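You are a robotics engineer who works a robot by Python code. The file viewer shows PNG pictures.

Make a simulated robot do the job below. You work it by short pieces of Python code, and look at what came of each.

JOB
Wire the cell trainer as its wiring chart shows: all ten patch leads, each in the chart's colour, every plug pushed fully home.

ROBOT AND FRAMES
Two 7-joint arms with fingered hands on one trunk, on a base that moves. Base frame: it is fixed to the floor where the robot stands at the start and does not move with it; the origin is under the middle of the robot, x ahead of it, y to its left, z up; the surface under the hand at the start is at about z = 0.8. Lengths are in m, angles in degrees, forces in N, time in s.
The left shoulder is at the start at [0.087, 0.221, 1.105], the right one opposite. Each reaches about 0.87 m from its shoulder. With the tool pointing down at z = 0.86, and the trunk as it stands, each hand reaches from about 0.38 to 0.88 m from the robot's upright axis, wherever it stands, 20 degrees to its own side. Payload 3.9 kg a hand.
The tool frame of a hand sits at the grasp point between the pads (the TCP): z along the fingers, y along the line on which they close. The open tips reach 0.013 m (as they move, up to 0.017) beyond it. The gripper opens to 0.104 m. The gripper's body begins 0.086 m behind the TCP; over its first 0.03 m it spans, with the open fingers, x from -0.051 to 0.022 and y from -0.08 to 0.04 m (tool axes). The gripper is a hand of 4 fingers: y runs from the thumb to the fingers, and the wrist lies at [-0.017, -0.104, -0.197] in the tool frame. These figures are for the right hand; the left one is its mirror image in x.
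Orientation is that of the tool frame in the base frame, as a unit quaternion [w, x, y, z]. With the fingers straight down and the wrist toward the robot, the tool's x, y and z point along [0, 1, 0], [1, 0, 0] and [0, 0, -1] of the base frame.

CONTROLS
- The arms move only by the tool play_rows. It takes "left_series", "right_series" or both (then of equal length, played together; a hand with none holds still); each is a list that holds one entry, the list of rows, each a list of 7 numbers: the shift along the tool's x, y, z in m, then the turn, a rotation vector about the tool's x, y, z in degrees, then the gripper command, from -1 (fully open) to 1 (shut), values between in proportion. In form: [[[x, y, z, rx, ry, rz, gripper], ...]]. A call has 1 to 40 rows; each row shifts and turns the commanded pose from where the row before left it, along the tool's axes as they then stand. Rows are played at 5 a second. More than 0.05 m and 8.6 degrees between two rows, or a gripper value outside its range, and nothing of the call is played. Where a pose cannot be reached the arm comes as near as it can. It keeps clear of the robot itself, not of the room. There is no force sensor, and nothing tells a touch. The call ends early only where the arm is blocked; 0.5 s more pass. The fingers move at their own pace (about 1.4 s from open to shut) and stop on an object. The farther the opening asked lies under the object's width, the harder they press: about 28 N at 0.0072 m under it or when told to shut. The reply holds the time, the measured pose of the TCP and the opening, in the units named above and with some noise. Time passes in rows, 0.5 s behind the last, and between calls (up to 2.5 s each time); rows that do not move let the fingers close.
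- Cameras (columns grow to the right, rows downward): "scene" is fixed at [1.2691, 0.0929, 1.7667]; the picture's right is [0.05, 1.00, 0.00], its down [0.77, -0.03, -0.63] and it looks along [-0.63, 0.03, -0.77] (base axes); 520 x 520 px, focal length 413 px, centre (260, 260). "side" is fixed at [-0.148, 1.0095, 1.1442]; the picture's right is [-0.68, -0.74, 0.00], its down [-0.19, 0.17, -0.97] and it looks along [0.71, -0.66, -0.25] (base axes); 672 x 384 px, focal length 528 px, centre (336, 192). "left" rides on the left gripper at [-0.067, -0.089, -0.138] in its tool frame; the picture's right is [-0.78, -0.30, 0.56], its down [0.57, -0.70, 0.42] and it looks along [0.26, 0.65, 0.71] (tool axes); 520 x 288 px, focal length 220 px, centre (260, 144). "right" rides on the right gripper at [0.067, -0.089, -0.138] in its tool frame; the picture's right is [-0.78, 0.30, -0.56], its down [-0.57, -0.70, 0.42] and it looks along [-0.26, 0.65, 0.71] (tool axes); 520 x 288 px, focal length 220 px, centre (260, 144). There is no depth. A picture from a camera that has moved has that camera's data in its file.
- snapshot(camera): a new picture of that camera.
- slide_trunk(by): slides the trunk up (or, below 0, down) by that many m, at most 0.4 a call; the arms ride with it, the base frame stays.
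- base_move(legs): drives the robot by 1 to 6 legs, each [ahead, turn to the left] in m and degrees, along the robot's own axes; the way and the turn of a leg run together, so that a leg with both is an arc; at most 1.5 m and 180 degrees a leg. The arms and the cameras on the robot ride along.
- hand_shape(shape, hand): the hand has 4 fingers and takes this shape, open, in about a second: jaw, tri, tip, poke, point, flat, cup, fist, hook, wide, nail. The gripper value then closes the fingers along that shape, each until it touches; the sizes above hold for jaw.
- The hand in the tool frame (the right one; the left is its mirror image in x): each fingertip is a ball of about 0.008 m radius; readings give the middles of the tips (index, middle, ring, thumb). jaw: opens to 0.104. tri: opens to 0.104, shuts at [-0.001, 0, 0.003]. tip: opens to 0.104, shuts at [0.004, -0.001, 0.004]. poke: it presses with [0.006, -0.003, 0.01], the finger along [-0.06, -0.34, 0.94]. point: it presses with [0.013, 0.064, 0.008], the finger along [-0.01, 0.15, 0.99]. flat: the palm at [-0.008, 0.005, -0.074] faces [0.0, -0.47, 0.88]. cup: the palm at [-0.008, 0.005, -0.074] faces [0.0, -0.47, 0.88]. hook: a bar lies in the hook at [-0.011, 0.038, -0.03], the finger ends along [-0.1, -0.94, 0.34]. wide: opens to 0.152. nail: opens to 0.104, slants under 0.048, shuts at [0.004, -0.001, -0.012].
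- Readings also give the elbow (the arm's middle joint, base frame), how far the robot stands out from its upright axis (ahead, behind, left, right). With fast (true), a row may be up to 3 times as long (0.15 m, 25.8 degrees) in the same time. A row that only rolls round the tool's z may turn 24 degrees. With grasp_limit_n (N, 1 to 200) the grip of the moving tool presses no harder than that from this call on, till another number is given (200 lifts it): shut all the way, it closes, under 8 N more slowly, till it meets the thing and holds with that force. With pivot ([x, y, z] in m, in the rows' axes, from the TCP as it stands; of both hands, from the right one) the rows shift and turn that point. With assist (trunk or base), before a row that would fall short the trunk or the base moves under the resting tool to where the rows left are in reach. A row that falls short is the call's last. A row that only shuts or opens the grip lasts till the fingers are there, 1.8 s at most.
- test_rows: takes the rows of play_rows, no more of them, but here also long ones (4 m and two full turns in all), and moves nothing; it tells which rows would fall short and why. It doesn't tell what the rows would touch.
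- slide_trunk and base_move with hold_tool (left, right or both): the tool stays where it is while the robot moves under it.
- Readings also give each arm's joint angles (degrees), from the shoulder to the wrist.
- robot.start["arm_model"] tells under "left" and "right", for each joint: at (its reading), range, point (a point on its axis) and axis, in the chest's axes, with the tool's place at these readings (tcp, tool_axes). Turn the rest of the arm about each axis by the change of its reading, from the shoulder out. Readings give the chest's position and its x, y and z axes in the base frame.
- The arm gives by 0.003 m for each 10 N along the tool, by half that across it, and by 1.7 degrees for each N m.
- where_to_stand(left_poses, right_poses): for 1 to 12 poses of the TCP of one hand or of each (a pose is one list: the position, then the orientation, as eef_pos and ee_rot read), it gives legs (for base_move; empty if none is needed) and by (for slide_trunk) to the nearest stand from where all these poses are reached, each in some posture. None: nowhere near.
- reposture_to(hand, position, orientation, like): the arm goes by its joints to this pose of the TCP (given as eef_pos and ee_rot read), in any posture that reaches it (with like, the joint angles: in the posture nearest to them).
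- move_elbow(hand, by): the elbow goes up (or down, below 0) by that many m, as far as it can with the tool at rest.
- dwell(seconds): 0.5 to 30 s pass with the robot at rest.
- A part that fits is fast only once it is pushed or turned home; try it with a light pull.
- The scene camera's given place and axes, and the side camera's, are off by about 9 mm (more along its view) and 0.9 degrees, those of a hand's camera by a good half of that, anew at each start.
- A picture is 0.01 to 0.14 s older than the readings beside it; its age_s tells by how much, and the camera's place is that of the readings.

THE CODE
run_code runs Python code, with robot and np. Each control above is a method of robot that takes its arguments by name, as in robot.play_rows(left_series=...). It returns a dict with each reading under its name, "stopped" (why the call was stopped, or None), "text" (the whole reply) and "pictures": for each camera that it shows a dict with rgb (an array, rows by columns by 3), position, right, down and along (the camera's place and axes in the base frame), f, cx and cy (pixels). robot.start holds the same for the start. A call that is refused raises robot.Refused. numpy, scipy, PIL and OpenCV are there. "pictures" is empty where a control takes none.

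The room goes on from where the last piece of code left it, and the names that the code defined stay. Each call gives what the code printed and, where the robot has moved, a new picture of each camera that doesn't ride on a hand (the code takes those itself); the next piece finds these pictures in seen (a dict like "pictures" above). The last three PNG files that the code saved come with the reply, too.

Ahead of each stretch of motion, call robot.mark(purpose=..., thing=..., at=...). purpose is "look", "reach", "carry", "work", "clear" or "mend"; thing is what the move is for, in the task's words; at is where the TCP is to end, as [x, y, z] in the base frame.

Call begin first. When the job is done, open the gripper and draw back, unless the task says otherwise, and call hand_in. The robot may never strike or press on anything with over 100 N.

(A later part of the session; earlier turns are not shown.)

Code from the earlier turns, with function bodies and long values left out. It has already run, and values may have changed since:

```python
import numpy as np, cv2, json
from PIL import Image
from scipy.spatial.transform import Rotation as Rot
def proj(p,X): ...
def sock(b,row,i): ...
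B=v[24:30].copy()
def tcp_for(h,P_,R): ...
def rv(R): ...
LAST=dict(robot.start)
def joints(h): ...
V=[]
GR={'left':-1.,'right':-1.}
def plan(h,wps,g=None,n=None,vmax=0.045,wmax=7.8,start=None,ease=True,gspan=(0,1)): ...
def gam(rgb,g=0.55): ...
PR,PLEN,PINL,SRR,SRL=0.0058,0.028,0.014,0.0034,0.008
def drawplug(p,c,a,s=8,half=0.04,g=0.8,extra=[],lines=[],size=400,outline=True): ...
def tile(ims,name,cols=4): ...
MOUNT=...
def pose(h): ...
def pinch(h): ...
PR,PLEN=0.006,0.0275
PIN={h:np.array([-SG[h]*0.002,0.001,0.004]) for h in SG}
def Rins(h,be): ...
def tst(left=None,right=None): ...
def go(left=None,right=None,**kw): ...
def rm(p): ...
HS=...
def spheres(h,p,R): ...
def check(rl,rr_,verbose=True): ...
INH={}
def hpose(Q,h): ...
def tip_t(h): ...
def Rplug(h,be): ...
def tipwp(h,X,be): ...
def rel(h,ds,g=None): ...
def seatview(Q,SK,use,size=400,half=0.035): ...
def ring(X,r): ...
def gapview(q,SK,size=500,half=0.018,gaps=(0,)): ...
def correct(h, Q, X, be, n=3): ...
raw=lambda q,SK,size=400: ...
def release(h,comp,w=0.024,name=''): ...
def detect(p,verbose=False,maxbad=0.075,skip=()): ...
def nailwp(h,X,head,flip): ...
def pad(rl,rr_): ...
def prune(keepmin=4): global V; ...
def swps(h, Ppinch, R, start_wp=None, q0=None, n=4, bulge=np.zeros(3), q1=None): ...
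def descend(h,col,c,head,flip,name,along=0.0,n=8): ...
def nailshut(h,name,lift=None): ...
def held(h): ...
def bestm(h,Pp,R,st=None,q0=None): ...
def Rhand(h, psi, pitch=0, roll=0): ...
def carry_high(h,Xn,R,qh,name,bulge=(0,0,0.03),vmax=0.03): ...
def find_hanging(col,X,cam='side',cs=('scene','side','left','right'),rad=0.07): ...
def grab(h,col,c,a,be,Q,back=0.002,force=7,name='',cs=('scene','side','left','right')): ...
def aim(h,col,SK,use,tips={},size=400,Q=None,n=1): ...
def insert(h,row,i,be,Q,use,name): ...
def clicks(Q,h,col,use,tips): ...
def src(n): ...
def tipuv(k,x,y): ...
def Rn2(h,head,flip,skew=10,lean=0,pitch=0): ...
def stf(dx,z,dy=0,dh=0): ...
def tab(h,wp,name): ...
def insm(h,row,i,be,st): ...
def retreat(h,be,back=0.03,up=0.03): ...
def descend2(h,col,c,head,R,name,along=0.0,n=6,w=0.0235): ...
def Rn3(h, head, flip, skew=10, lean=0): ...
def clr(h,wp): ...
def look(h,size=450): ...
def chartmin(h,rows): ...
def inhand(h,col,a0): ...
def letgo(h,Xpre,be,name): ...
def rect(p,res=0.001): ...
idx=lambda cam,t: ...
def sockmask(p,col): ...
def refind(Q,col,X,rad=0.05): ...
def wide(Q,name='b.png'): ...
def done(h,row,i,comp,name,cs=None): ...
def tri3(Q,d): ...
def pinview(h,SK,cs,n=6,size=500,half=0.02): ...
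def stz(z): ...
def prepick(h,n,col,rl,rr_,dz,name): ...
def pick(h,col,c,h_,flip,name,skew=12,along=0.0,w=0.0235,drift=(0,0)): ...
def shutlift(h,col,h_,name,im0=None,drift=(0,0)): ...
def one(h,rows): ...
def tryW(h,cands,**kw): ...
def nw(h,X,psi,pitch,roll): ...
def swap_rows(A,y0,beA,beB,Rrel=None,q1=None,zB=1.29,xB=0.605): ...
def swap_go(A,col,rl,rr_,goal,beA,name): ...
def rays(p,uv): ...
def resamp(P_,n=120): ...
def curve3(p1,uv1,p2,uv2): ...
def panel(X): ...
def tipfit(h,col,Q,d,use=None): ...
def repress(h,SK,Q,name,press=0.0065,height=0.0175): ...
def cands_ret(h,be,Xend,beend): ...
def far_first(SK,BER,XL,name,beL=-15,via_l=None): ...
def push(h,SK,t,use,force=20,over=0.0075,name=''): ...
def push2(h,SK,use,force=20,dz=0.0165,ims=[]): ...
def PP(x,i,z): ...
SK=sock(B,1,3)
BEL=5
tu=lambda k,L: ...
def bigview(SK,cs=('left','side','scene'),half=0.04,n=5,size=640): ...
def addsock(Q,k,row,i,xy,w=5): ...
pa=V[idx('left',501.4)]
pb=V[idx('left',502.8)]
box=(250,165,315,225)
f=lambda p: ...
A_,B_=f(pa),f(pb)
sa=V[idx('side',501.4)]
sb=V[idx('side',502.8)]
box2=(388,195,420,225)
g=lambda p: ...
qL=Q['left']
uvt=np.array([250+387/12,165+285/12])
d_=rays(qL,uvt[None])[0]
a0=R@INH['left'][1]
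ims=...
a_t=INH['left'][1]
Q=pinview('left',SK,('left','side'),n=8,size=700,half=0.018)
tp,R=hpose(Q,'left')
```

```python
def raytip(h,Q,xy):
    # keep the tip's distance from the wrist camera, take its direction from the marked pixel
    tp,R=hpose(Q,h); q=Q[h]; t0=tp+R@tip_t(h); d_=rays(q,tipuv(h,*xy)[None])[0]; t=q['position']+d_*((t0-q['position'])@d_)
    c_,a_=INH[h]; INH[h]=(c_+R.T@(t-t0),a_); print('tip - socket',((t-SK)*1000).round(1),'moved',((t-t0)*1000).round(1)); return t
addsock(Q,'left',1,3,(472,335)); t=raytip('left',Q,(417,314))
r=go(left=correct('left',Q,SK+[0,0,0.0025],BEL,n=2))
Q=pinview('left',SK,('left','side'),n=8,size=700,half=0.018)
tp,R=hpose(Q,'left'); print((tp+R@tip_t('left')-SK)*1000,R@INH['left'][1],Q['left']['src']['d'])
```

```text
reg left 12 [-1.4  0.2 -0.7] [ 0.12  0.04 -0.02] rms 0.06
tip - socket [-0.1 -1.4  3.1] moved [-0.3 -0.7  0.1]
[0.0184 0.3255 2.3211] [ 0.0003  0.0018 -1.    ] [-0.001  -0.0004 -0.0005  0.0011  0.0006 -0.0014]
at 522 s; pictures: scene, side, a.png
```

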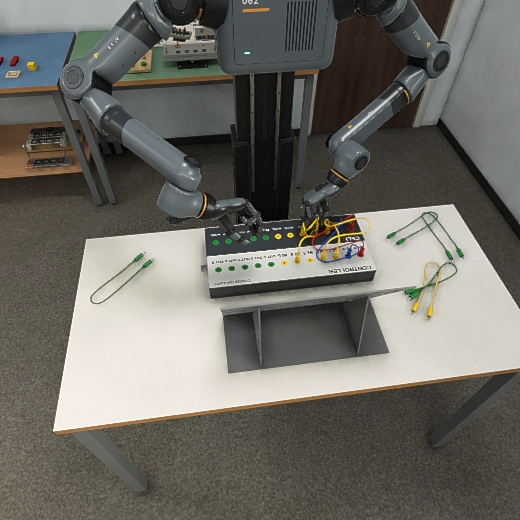

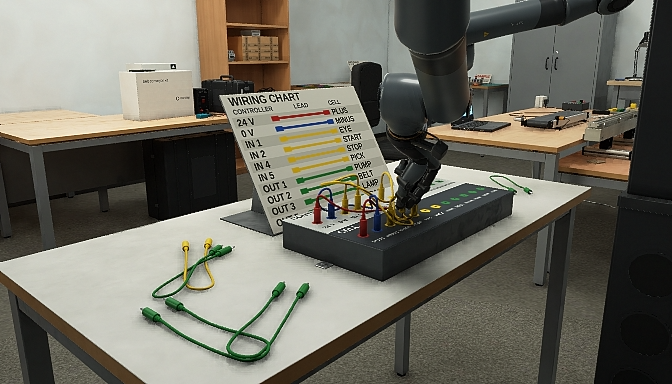

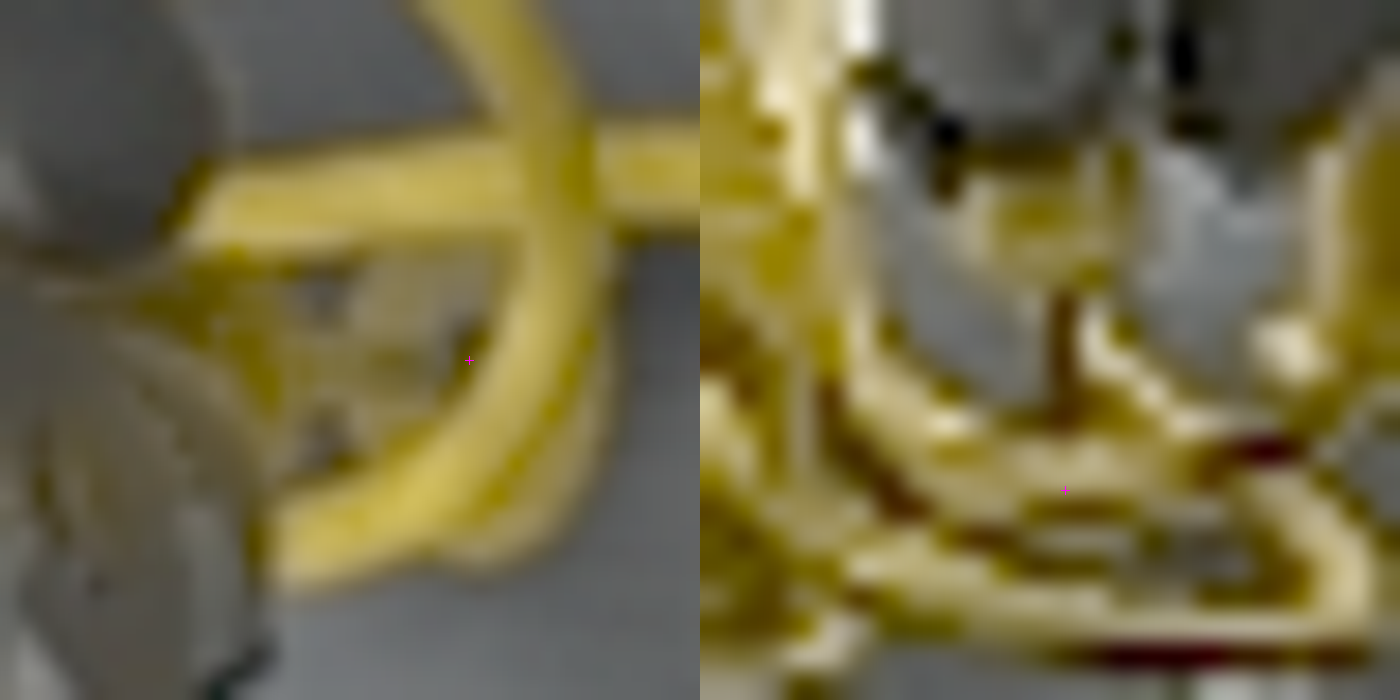

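```python
Q=pinview('left',SK,('left','side','scene','right'),n=3,size=420,half=0.022)
tp,R=hpose(Q,'left'); t=tp+R@tip_t('left'); print((t-SK)*1000, SK, GR)
```

```text
[0.0316 0.3499 2.3104] [0.4192 0.3036 0.8551] {'left': 1.0, 'right': 0.5384615384615384}
at 524 s; pictures: a.png
```

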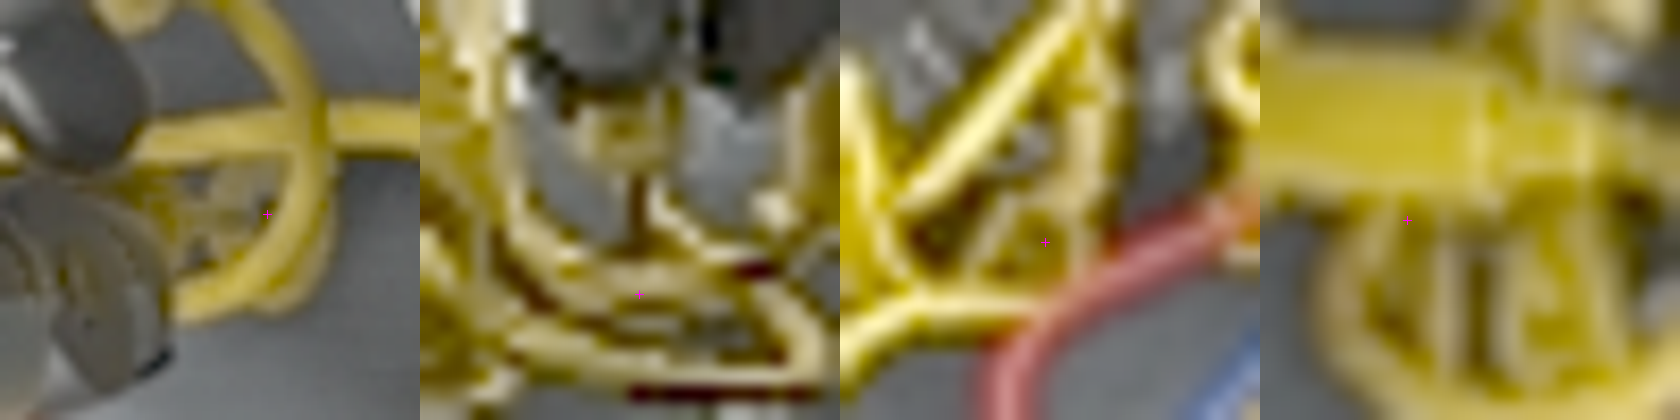

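```python
Q,comp=push('left',SK,t,['left','side'],name='yellow plug into STOP'); print(comp)
```

```text
finger shift 0.0028
tip by hand pose [ 0.8 -1.1 -3.5]
NOT ENTERED
None
at 526 s; pictures: scene, side, a.png
```

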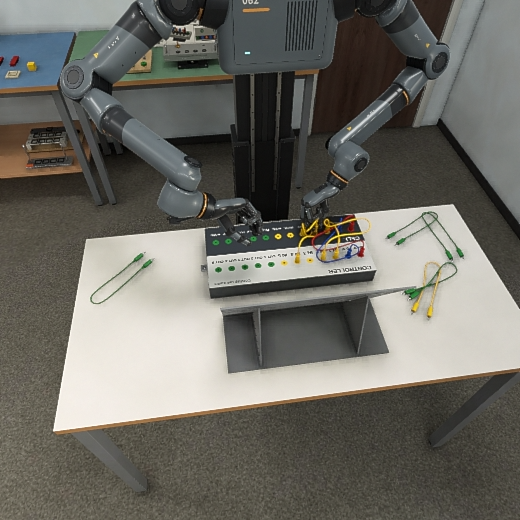

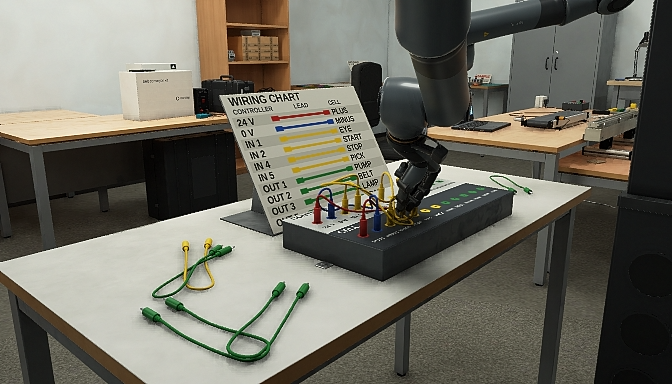

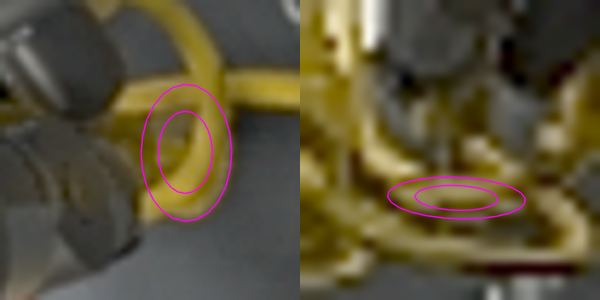

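```python
print(np.array(LAST['left_fingertips']).round(4), LAST.get('left_gripper'))
Q=pinview('left',SK,('left','side','scene','right'),n=4,size=450,half=0.03)
print(INH['left']); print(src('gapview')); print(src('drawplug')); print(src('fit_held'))
from PIL import Image
Image.fromarray(Q['left']['rgb'].astype(np.uint8)).resize((1560,864),Image.BICUBIC).save('b.png')
```

```text
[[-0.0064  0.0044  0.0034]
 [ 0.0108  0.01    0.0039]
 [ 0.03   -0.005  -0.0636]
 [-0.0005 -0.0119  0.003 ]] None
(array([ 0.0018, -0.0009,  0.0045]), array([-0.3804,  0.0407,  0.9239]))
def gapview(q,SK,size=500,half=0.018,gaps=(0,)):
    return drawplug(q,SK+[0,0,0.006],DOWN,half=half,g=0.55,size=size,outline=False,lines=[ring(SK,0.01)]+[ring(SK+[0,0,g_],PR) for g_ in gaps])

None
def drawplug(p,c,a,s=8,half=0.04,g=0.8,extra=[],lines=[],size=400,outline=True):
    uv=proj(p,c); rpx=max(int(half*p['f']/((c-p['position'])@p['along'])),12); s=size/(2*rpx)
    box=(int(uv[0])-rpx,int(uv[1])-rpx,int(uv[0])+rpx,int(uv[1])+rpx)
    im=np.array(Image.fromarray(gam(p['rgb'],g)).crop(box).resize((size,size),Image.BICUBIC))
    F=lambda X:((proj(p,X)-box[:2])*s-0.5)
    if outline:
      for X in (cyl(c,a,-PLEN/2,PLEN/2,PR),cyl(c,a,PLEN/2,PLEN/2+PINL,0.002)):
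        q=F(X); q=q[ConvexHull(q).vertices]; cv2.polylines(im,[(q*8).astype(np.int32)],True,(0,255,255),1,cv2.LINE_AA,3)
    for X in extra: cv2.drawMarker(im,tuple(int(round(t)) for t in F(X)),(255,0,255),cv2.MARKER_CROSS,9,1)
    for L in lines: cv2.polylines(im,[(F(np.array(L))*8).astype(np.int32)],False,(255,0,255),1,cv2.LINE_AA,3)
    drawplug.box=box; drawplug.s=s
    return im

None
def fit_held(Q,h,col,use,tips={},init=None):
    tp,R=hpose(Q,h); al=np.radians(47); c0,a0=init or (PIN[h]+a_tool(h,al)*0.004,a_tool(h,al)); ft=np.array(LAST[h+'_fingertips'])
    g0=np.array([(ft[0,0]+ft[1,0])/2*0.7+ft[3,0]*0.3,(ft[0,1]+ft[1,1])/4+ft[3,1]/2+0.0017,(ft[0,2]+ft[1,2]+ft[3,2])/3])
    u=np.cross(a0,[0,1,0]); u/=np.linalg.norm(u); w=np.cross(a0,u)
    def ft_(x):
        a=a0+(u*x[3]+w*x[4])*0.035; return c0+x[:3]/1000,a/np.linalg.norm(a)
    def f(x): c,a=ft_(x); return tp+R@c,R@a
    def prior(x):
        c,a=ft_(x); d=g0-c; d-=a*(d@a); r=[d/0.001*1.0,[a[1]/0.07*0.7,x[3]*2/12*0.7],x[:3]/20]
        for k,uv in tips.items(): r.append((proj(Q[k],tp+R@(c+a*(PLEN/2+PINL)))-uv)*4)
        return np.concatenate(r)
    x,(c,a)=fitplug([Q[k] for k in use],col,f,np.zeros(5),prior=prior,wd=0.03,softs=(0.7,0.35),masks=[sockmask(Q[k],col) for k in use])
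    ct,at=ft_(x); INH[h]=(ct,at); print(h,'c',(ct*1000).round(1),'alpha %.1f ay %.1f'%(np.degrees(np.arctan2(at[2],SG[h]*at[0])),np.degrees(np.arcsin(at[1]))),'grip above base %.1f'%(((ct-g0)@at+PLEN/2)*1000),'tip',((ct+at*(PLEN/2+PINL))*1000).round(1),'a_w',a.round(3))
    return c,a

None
at 526 s; pictures: a.png, b.png
```

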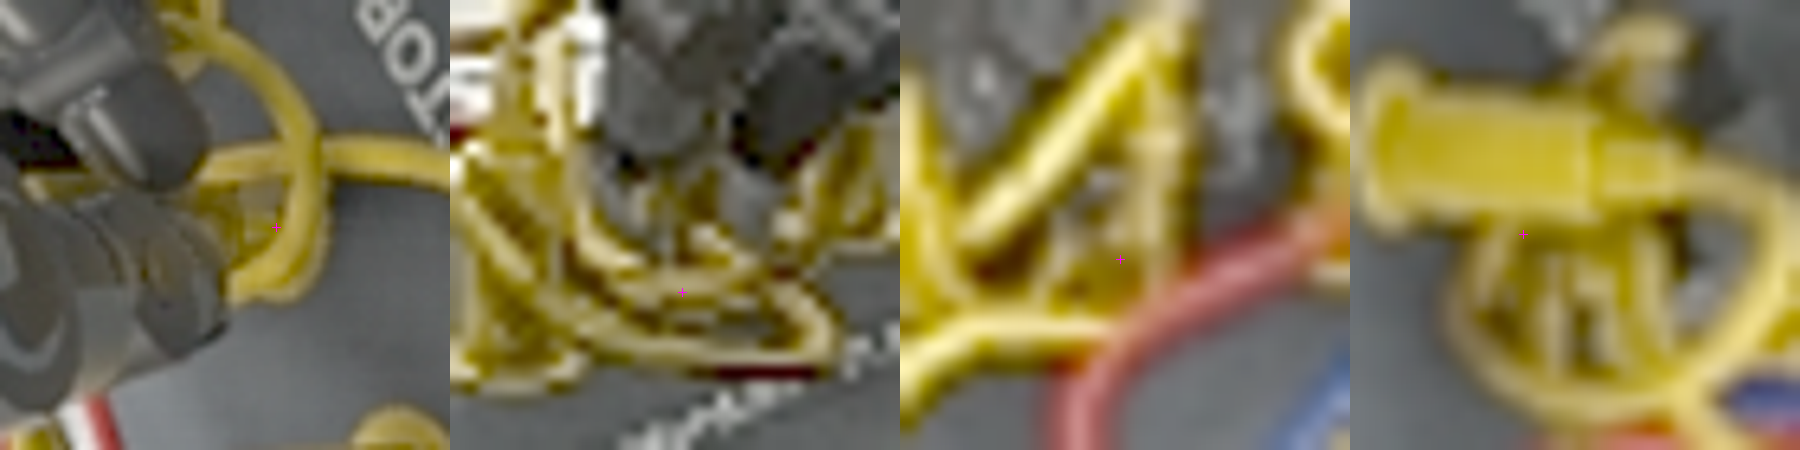

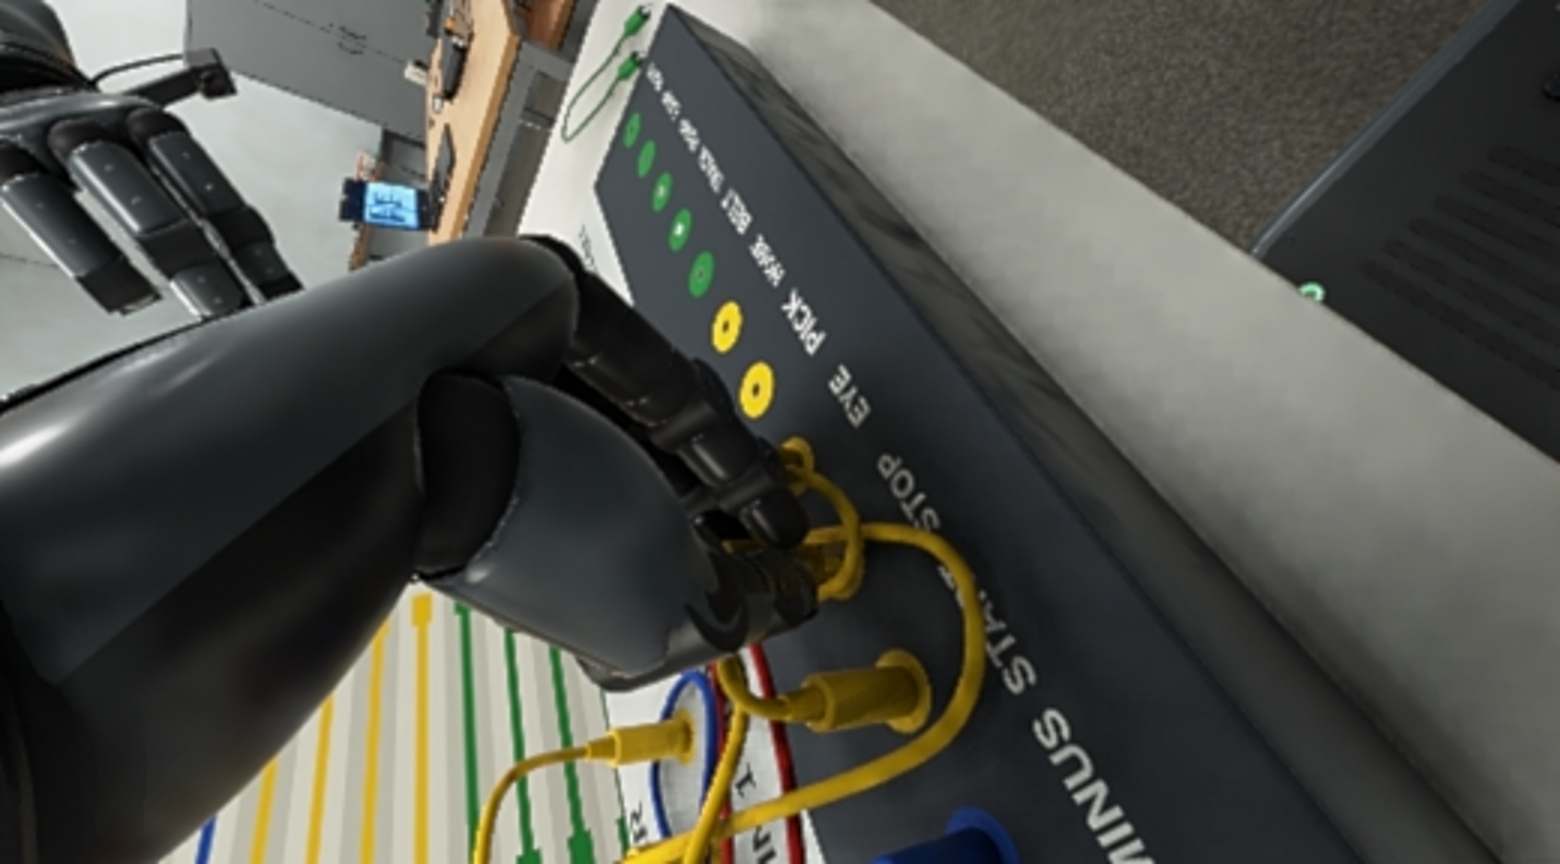

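```python
for k in Q: 
    d=SK-Q[k]['position']; print(k,Q[k]['position'].round(3),'az',np.degrees(np.arctan2(d[1],d[0])).round(0),'el',np.degrees(np.arctan2(d[2],np.hypot(*d[:2]))).round(0),np.linalg.norm(d).round(3))
tp,R=hpose(Q,'left'); c,a=INH['left']; cw,aw=tp+R@c,R@a
ims=[drawplug(Q[k],cw,aw,half=0.03,g=0.45,size=700,outline=o,extra=[SK]) for k in ('left','side') for o in (False,True)]
tile(ims,'a.png',2)
tile([drawplug(Q['right'],cw,aw,half=0.07,g=0.6,size=800,outline=o,extra=[SK,sock(B,1,2),sock(B,1,4)]) for o in (False,True)],'b.png',2)
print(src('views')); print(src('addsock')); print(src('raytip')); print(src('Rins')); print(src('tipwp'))
```

```text
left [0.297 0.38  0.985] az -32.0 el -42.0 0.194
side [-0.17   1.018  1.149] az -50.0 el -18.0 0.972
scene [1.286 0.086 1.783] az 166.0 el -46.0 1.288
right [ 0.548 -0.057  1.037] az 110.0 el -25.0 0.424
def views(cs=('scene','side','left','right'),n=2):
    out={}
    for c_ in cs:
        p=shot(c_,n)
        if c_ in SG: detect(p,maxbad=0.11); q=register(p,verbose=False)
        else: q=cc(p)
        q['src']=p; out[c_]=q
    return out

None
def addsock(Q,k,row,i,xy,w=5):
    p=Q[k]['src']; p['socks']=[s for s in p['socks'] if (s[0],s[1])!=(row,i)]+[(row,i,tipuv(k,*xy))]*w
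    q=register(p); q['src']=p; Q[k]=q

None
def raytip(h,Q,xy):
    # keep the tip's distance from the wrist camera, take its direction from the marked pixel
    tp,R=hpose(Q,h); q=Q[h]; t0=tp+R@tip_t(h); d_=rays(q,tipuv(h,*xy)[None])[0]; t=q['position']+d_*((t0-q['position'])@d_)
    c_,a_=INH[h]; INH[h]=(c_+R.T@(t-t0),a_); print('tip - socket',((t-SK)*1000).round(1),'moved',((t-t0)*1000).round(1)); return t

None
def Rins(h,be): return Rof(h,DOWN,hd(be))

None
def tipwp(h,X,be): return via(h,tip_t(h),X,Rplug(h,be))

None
at 526 s; pictures: a.png, b.png
```

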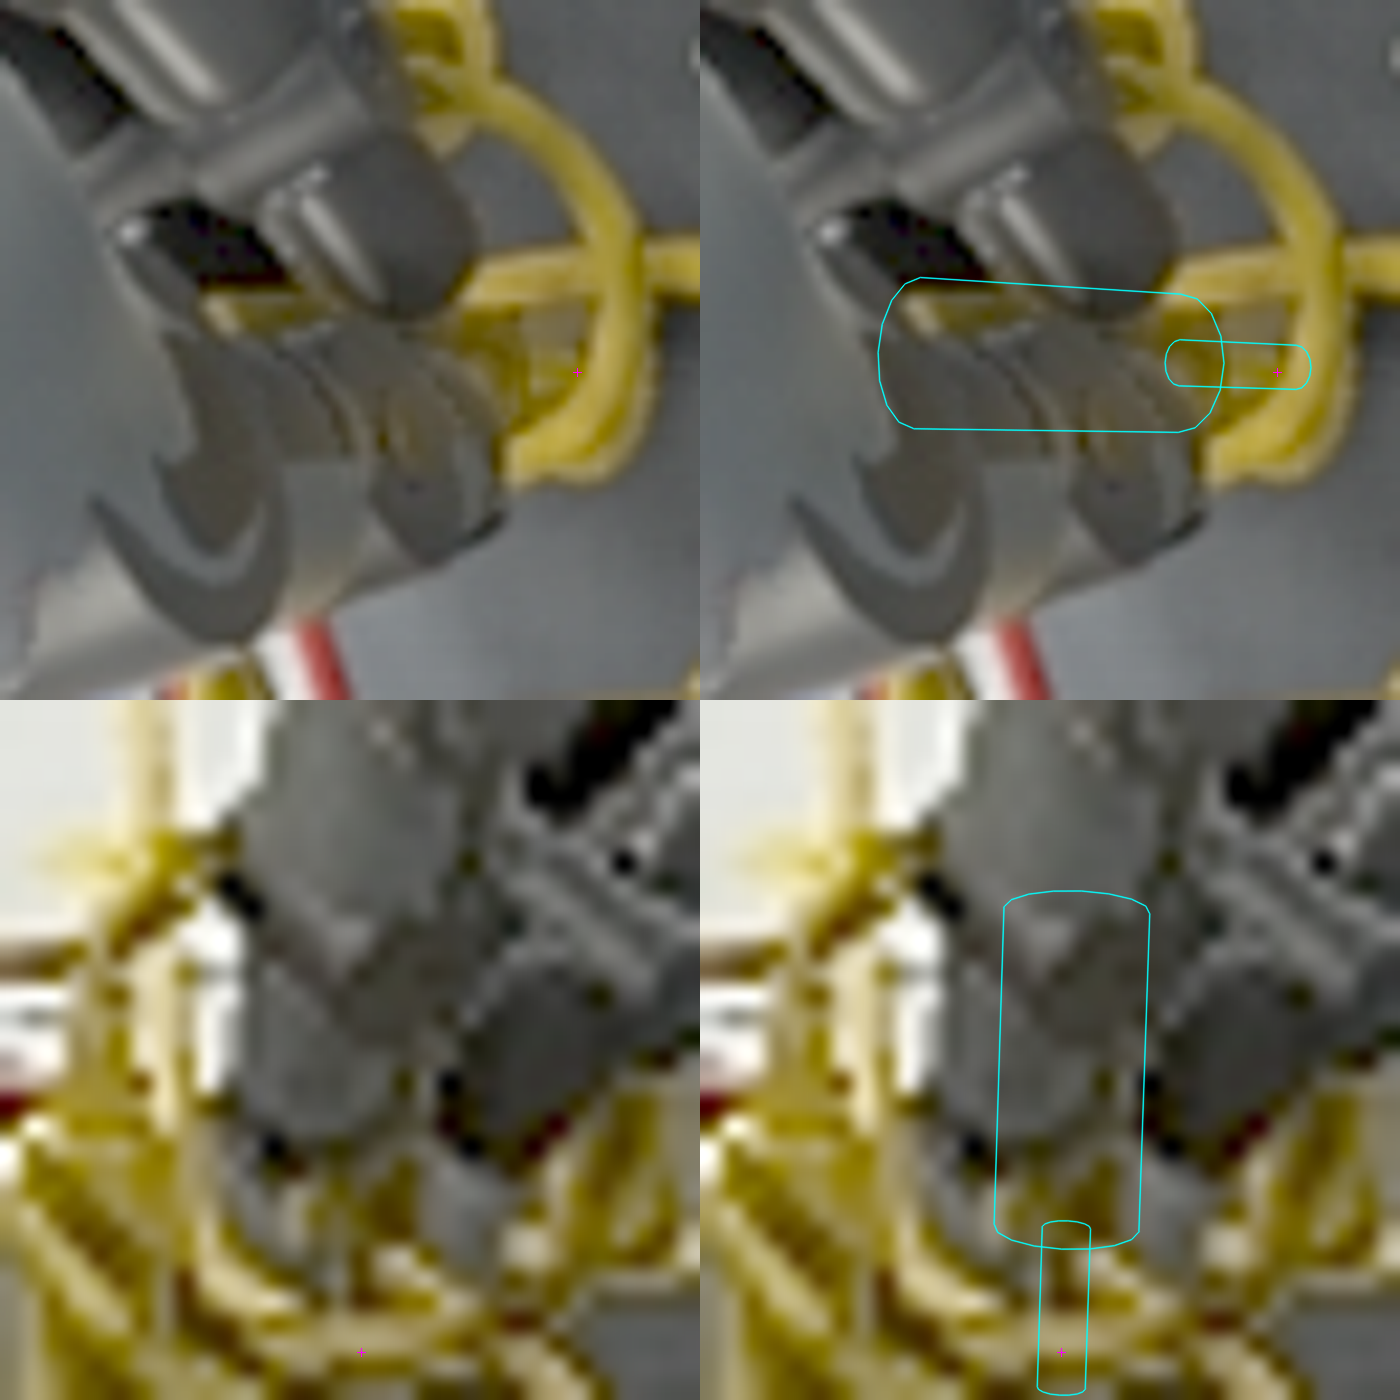

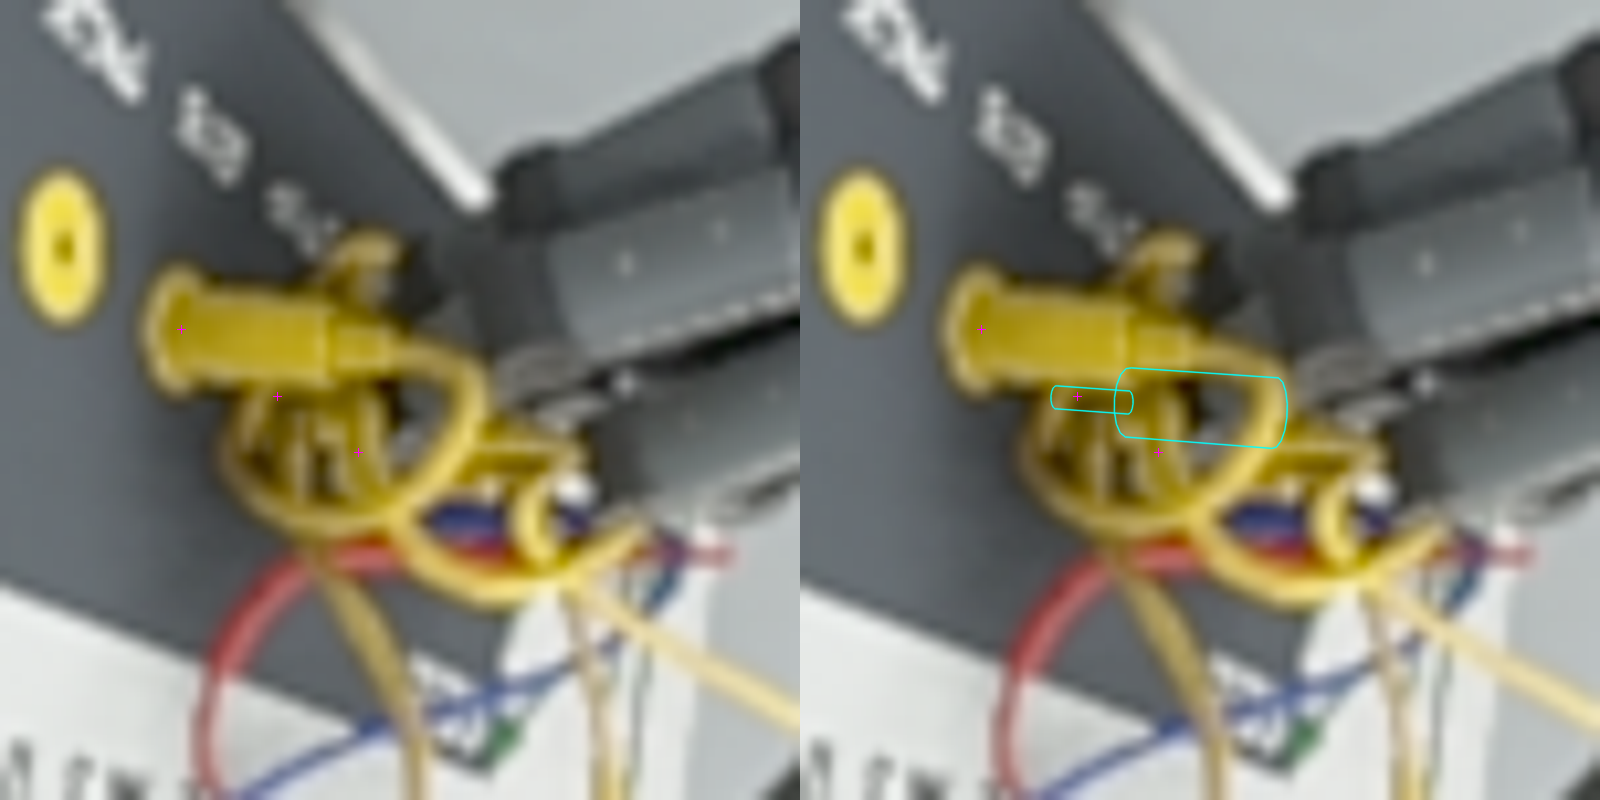

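```python
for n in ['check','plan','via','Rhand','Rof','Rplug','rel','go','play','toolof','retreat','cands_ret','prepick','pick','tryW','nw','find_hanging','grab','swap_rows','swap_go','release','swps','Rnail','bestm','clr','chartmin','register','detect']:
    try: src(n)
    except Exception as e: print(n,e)
Image.fromarray(Q['right']['rgb'].astype(np.uint8)).resize((1040,576),Image.BICUBIC).save('b.png')
```

```text
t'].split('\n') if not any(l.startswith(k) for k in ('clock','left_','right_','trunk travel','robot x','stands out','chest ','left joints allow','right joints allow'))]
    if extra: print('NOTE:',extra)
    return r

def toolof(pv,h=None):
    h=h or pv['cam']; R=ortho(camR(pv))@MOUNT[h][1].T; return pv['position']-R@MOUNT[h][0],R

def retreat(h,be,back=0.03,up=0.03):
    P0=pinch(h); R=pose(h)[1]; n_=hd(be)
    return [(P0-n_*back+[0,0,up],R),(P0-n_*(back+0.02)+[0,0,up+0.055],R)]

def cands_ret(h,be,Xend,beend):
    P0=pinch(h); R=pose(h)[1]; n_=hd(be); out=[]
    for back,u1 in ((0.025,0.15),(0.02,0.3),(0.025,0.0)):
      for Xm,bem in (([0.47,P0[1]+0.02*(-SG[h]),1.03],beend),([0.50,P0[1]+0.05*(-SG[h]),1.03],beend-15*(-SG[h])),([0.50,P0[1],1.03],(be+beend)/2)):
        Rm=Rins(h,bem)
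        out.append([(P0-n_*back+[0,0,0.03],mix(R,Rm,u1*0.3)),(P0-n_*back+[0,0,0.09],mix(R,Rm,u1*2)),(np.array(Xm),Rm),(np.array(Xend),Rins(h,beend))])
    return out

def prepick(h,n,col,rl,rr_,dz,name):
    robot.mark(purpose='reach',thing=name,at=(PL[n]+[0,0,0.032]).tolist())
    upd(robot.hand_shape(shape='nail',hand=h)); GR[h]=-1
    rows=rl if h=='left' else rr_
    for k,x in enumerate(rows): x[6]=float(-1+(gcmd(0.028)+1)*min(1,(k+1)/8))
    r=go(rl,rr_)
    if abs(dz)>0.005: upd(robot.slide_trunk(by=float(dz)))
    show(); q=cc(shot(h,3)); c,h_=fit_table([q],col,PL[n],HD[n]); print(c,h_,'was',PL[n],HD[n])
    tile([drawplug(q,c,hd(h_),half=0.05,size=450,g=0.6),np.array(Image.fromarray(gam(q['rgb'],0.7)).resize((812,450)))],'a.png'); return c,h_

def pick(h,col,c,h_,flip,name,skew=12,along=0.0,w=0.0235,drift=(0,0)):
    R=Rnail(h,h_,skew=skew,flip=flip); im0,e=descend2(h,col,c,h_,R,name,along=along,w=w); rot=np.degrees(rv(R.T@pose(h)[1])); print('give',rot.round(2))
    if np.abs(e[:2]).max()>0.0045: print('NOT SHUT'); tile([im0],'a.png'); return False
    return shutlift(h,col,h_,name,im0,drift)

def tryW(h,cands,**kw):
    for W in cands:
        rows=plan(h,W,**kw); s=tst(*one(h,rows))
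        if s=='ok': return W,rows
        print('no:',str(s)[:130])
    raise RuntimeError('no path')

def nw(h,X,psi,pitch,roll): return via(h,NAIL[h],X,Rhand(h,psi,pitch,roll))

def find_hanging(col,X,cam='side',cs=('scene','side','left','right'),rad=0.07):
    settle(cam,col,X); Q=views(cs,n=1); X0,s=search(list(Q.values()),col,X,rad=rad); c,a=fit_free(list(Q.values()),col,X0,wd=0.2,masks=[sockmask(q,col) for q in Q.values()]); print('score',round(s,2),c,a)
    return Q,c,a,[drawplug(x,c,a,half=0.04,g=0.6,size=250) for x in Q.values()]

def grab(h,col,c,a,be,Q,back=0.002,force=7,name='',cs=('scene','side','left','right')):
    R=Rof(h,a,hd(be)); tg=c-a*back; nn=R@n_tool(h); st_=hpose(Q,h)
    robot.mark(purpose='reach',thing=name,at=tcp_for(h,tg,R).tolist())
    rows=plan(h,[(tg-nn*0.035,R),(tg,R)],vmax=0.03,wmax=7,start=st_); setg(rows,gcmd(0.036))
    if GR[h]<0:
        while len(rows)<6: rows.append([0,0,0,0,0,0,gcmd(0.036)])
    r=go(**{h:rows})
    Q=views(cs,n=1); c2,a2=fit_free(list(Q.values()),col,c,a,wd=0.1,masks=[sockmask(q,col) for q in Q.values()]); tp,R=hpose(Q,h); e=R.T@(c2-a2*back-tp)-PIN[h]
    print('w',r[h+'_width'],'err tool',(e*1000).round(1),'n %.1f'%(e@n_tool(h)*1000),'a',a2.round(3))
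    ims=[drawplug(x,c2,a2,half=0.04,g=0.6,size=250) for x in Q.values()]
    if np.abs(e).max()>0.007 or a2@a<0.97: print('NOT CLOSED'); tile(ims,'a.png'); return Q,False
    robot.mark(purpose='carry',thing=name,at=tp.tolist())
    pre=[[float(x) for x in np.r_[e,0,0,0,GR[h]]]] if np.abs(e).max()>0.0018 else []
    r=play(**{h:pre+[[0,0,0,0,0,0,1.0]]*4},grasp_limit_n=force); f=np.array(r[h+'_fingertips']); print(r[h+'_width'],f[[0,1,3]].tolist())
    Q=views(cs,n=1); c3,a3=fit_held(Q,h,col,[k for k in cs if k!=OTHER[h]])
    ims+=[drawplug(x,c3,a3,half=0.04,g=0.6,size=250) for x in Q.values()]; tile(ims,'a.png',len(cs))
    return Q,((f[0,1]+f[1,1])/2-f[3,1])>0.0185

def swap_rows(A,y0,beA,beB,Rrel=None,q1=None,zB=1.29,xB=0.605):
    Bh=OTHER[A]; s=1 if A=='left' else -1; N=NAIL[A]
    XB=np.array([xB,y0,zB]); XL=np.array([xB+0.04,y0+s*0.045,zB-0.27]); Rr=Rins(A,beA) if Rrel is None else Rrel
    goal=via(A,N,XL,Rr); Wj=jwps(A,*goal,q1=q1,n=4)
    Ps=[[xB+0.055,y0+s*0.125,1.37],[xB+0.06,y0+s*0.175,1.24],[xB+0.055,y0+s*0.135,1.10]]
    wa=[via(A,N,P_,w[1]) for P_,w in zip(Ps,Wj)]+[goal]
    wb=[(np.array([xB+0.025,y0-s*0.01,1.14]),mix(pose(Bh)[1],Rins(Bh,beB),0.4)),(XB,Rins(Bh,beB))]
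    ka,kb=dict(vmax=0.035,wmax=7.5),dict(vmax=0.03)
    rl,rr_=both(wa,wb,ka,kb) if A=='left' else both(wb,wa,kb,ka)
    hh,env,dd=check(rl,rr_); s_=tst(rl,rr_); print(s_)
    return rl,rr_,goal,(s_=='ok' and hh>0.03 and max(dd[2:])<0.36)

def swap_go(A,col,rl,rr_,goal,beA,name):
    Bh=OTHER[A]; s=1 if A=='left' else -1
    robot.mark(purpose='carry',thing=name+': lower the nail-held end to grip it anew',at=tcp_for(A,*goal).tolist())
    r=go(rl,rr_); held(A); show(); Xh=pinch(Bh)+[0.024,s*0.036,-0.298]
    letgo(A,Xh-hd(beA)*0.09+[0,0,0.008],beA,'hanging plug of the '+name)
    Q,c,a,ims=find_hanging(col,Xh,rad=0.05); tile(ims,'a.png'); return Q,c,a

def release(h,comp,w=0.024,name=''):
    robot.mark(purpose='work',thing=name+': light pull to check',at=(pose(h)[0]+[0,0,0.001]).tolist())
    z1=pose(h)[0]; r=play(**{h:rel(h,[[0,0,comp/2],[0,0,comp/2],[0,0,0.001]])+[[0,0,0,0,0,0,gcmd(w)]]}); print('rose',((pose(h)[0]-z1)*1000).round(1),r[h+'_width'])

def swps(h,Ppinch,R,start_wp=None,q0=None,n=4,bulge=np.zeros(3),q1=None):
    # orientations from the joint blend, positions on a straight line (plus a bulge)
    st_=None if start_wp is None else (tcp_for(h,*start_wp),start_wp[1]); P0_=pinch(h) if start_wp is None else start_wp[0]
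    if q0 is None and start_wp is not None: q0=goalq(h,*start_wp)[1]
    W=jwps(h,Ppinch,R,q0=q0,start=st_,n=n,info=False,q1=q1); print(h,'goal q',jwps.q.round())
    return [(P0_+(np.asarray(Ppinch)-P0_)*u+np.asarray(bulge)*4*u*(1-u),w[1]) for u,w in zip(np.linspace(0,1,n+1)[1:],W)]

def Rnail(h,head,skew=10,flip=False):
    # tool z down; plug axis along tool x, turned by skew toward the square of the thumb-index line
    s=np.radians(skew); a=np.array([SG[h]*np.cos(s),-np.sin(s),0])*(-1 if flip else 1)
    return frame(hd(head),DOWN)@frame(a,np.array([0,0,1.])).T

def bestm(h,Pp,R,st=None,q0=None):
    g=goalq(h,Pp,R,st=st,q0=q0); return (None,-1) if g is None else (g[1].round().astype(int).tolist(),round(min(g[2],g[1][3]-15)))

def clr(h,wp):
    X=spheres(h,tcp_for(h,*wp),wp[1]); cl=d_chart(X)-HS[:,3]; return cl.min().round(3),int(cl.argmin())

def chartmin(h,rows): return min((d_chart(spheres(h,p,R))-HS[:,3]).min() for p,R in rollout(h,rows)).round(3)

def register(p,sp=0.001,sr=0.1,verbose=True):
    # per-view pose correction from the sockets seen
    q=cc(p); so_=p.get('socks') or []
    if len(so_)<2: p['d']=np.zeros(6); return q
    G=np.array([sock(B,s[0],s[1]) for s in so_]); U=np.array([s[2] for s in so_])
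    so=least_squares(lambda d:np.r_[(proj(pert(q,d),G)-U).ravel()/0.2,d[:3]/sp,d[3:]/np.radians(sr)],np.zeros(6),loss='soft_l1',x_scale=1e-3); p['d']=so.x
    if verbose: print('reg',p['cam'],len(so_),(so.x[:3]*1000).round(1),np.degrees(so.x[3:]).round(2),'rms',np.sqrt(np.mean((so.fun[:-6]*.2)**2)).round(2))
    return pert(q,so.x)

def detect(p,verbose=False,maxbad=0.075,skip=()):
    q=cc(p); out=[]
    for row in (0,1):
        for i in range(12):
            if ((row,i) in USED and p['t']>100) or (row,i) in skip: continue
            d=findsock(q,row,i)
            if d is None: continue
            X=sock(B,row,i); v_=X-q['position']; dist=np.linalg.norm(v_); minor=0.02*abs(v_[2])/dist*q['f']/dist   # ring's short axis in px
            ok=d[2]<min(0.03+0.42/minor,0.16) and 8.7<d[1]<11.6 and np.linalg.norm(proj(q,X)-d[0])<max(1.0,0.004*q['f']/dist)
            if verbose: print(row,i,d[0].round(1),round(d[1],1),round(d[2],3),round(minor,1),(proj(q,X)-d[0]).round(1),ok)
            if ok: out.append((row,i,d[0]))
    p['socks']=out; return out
at 526 s; pictures: b.png
```

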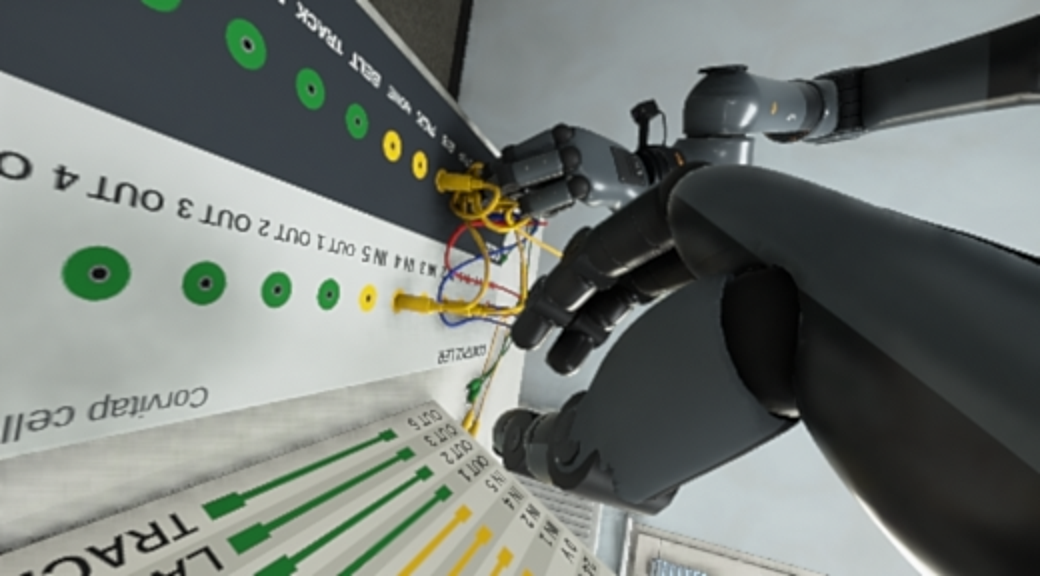

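```python
def camat(h,wp):
    tp=tcp_for(h,*wp); R=wp[1]; Rc=R@MOUNT[h][1]
    return dict(position=tp+R@MOUNT[h][0],right=Rc[:,0],down=Rc[:,1],along=Rc[:,2],f=220.,cx=260.,cy=144.)
def hhd(wl,wr):
    a=spheres('left',tcp_for('left',*wl),wl[1]); b=spheres('right',tcp_for('right',*wr),wr[1])
    return (np.linalg.norm(a[:,None]-b[None],axis=2)-HS[:,3][:,None]-HS[:,3][None]).min()
wl0=(pinch('left'),pose('left')[1]); res=[]
for x in np.arange(0.38,0.54,0.02):
  for y in np.arange(0.10,0.23,0.02):
    for z in (0.92,0.94,0.96,0.98):
      for be in range(5,65,5):
        wp=(np.array([x,y,z]),Rins('right',be)); q=camat('right',wp); uv=proj(q,SK); d=SK-q['position']
        az=np.degrees(np.arctan2(d[1],d[0])); el=np.degrees(np.arctan2(d[2],np.hypot(*d[:2])))
        if not(25<uv[1]<115 and 40<uv[0]<270 and 55<az<76): continue
        hh=hhd(wl0,wp)
        if hh<0.045: continue
        res.append((d@q['along'],x,y,z,be,az,el,hh,*uv))
res.sort(); 
for r_ in res[:25]: print(np.round(r_,3))
```

```text
[  0.304   0.48    0.12    0.98    5.     73.948 -29.504   0.048 212.129  39.511]
[  0.306   0.48    0.1     0.94    5.     74.946 -22.071   0.045 244.204  35.37 ]
[  0.312   0.48    0.1     0.96    5.     74.946 -25.103   0.053 231.111  35.347]
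[  0.318   0.48    0.1     0.98    5.     74.946 -27.991   0.064 218.483  35.324]
[  0.325   0.46    0.1     0.96    5.     71.52  -24.708   0.052 233.352  49.928]
[  0.331   0.46    0.1     0.98    5.     71.52  -27.565   0.059 221.181  49.658]
[  0.332   0.44    0.1     0.94    5.     68.225 -21.302   0.046 247.565  63.889]
[  0.333   0.46    0.1     0.94   10.     73.74  -21.195   0.05  248.038  61.811]
[  0.338   0.44    0.1     0.96    5.     68.225 -24.253   0.05  235.421  63.391]
[  0.339   0.46    0.1     0.96   10.     73.74  -24.135   0.055 235.907  61.349]
[  0.339   0.44    0.1     0.92   10.     70.483 -17.826   0.047 261.26   75.614]
[  0.34    0.42    0.1     0.92    5.     65.074 -17.827   0.046 261.165  77.247]
[  0.34    0.46    0.1     0.92   15.     75.974 -17.73    0.051 261.745  73.667]
[  0.341   0.46    0.12    0.98   15.     75.107 -27.754   0.046 220.913  74.778]
[  0.344   0.44    0.1     0.98    5.     68.225 -27.073   0.056 223.675  62.91 ]
[  0.344   0.46    0.1     0.98   10.     73.74  -26.945   0.061 224.174  60.902]
[  0.345   0.44    0.1     0.94   10.     70.483 -20.843   0.049 249.126  74.934]
[  0.345   0.42    0.1     0.94    5.     65.074 -20.845   0.046 249.056  76.541]
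[  0.346   0.46    0.1     0.94   15.     75.974 -20.735   0.054 249.634  73.02 ]
[  0.35    0.44    0.1     0.92   15.     72.752 -17.471   0.051 262.022  86.495]
[  0.35    0.44    0.1     0.96   10.     70.483 -23.745   0.052 237.383  74.276]
[  0.351   0.42    0.1     0.92   10.     67.353 -17.477   0.049 261.89   88.051]
[  0.351   0.42    0.1     0.96    5.     65.074 -23.747   0.049 237.337  75.858]
[  0.351   0.46    0.1     0.96   15.     75.974 -23.624   0.057 237.912  72.394]
[  0.353   0.4     0.1     0.92    5.     62.077 -17.398   0.049 262.125  89.145]
at 526 s; pictures: none, as the robot has not moved
```

```python
rng=np.random.default_rng(0); res=[]; R0=pose('right')[1]; P0=pinch('right'); print(joints('right').round())
for it in range(60000):
    az=rng.uniform(45,80); el=rng.uniform(22,42); dist=rng.uniform(0.15,0.27)
    cp=SK-dist*np.array([np.cos(np.radians(el))*np.cos(np.radians(az)),np.cos(np.radians(el))*np.sin(np.radians(az)),-np.sin(np.radians(el))])
    R=Rot.from_rotvec(rng.normal(size=3)*0.6).as_matrix()@Rins('right',20)
    tp=cp-R@MOUNT['right'][0]; wp=(tp+R@PIN['right'],R); q=camat('right',wp)
    if (SK-cp)@q['along']<0.05: continue
    uv=proj(q,SK)
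    if not((20<uv[1]<268 and 25<uv[0]<200) or (20<uv[1]<100 and 25<uv[0]<290)): continue
    X=spheres('right',tp,R); zmin=(X[:,2]-HS[:,3]).min()
    if zmin<0.90: continue
    hh=hhd(wl0,wp)
    if hh<0.035: continue
    if clr('right',wp)[0]<0.02: continue
    ang=np.degrees(np.linalg.norm(rv(R0.T@R)))
    res.append(((SK-cp)@q['along']+ang*0.0012,(SK-cp)@q['along'],ang,az,el,hh,*uv,*wp[0],wp))
res.sort(key=lambda r:r[0]); print(len(res))
for r_ in res[:15]: print(np.round(r_[:-1],3),bestm('right',*r_[-1]))
```

```text
[  10.   60.  -42.  114.  108.  -50. -140.]
202
[  0.207   0.179  23.483  54.361  22.373   0.036  86.505 266.469   0.293   0.298   0.947] ([-17, 37, -72, 117, 50, -18, -146], 26)
[  0.219   0.172  38.694  72.448  22.627   0.043  25.424 246.243   0.292   0.243   0.983] ([27, 53, -112, 113, 8, 21, -89], 31)
[  0.223   0.187  30.452  62.221  26.932   0.041  69.816 249.269   0.286   0.276   0.959] ([-15, 43, -72, 123, 50, -27, -150], 21)
[  0.226   0.185  34.187  62.162  24.368   0.037  65.292 226.024   0.292   0.278   0.963] ([-3, 47, -84, 121, 51, -10, -147], 23)
[  0.227   0.173  45.234  59.382  30.582   0.049  29.788 207.565   0.27    0.291   0.959] ([-9, 43, -84, 120, 22, -20, -138], 24)
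[  0.228   0.146  68.158  77.385  28.608   0.043  35.891 112.266   0.524   0.234   0.961] ([-19, 24, -32, 105, 120, -25, -139], 33)
[  0.23    0.172  48.946  79.428  40.721   0.042  25.722 164.691   0.49    0.264   1.022] ([3, 47, -56, 121, 116, -8, -124], 23)
[  0.231   0.153  64.518  68.345  31.179   0.036  27.304 108.644   0.497   0.227   0.993] ([-4, 45, -68, 117, 68, 24, -89], 27)
[  0.231   0.166  54.551  68.484  27.562   0.036  33.151 147.961   0.291   0.281   0.974] ([7, 47, -96, 110, -1, 8, -111], 34)
[  0.232   0.19   35.136  51.219  33.516   0.041  84.08  244.633   0.279   0.307   0.936] ([-23, 29, -76, 115, 3, -35, -124], 29)
[ 0.233  0.171 51.957 78.283 29.958  0.055 30.248 40.195  0.5    0.207  1.029] ([-9, 50, -64, 120, 44, 21, -83], 24)
[ 0.235  0.152 68.936 73.635 39.748  0.041 68.341 22.972  0.536  0.214  0.961] ([20, 47, -76, 118, 141, 40, -140], 23)
[  0.235   0.142  76.99   78.466  26.201   0.042  53.743 146.221   0.526   0.245   0.932] ([-11, 25, -36, 93, 139, -28, -140], 25)
[  0.237   0.138  81.721  70.243  23.739   0.041  34.453 124.669   0.518   0.217   0.94 ] ([-26, 14, -24, 98, 130, -33, -147], 25)
[  0.238   0.203  29.595  64.936  24.171   0.036 103.891 248.652   0.295   0.263   0.945] ([-13, 44, -72, 122, 51, -25, -150], 22)
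at 526 s; pictures: none, as the robot has not moved
```

```python
res2=[r_ for r_ in res if r_[8]>0.42 and r_[5]>0.042 and r_[6]>40 and r_[7]>30 and r_[3]<76]
for r_ in res2[:12]: print(np.round(r_[:-1],3),bestm('right',*r_[-1]))
print(HS.round(3))
```

```text
[ 0.239  0.168 59.045 74.363 37.756  0.048 42.348 67.703  0.516  0.223  1.002] ([-2, 47, -56, 123, 131, 13, -148], 21)
[ 0.249  0.149 82.632 75.821 33.714  0.057 45.912 71.804  0.537  0.2    0.927] ([-3, 41, -52, 110, 134, 12, -127], 30)
[ 0.249  0.156 77.524 70.907 29.767  0.046 52.887 75.843  0.521  0.198  0.946] ([-9, 41, -56, 114, 93, 16, -100], 30)
[ 0.252  0.185 55.989 75.286 36.849  0.052 63.057 41.488  0.513  0.206  1.012] ([1, 53, -60, 127, 131, 18, -151], 17)
[  0.255   0.178  64.322  65.774  41.478   0.045  44.839 118.266   0.496   0.23    1.006] ([-4, 47, -56, 125, 139, 16, -151], 19)
[  0.259   0.164  79.778  72.904  40.348   0.044  40.083 200.929   0.511   0.239   0.977] ([-12, 36, -44, 114, 110, -7, -103], 30)
[ 0.26   0.178 68.074 66.07  39.359  0.059 43.968 34.281  0.503  0.188  1.017] ([-9, 49, -56, 131, 129, 28, -154], 13)
[ 0.26   0.183 63.881 64.529 34.829  0.051 52.049 40.481  0.486  0.19   1.023] ([-20, 45, -52, 130, 106, 18, -146], 14)
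[  0.261   0.177  69.56   73.195  30.611   0.052  55.223 100.654   0.511   0.2     0.972] ([-22, 33, -36, 116, 116, -12, -132], 28)
[ 0.269  0.188 67.546 71.539 26.534  0.058 57.771 57.502  0.502  0.167  0.987] ([-18, 46, -56, 119, 57, 20, -82], 25)
[  0.27    0.19   66.131  71.766  40.237   0.058  59.456 106.855   0.508   0.213   0.994] ([4, 52, -60, 124, 142, 17, -142], 20)
[ 0.27   0.201 57.467 73.933 34.968  0.046 94.627 54.115  0.508  0.199  0.992] ([2, 53, -60, 125, 138, 18, -153], 19)
[[ 0.     0.     0.     0.02 ]
 [-0.01   0.04  -0.04   0.032]
 [-0.01   0.045 -0.085  0.038]
 [ 0.    -0.035 -0.035  0.022]
 [ 0.    -0.03  -0.085  0.033]
 [-0.012  0.    -0.115  0.042]
 [-0.015 -0.05  -0.15   0.046]
 [-0.017 -0.104 -0.197  0.058]
 [ 0.069 -0.094 -0.144  0.025]]
at 526 s; pictures: none, as the robot has not moved
```

```python
wp=res2[8][-1]; print(wp[0])
rr_=plan('right',[wp],vmax=0.03,wmax=7.5); print(check([],rr_)[:2],chartmin('right',rr_),tst(None,rr_))
q=camat('right',wp); print(q['position'])
```

```text
[0.5109 0.2001 0.9722]
rows 11 hand-hand min 0.052 env min 0.009 tcp dist 0.162..0.262 end 0.162
(np.float64(0.05240049399068167), np.float64(0.009377014711087445)) 0.166 ok
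[0.3582 0.1018 0.9798]
at 526 s; pictures: scene, side
```

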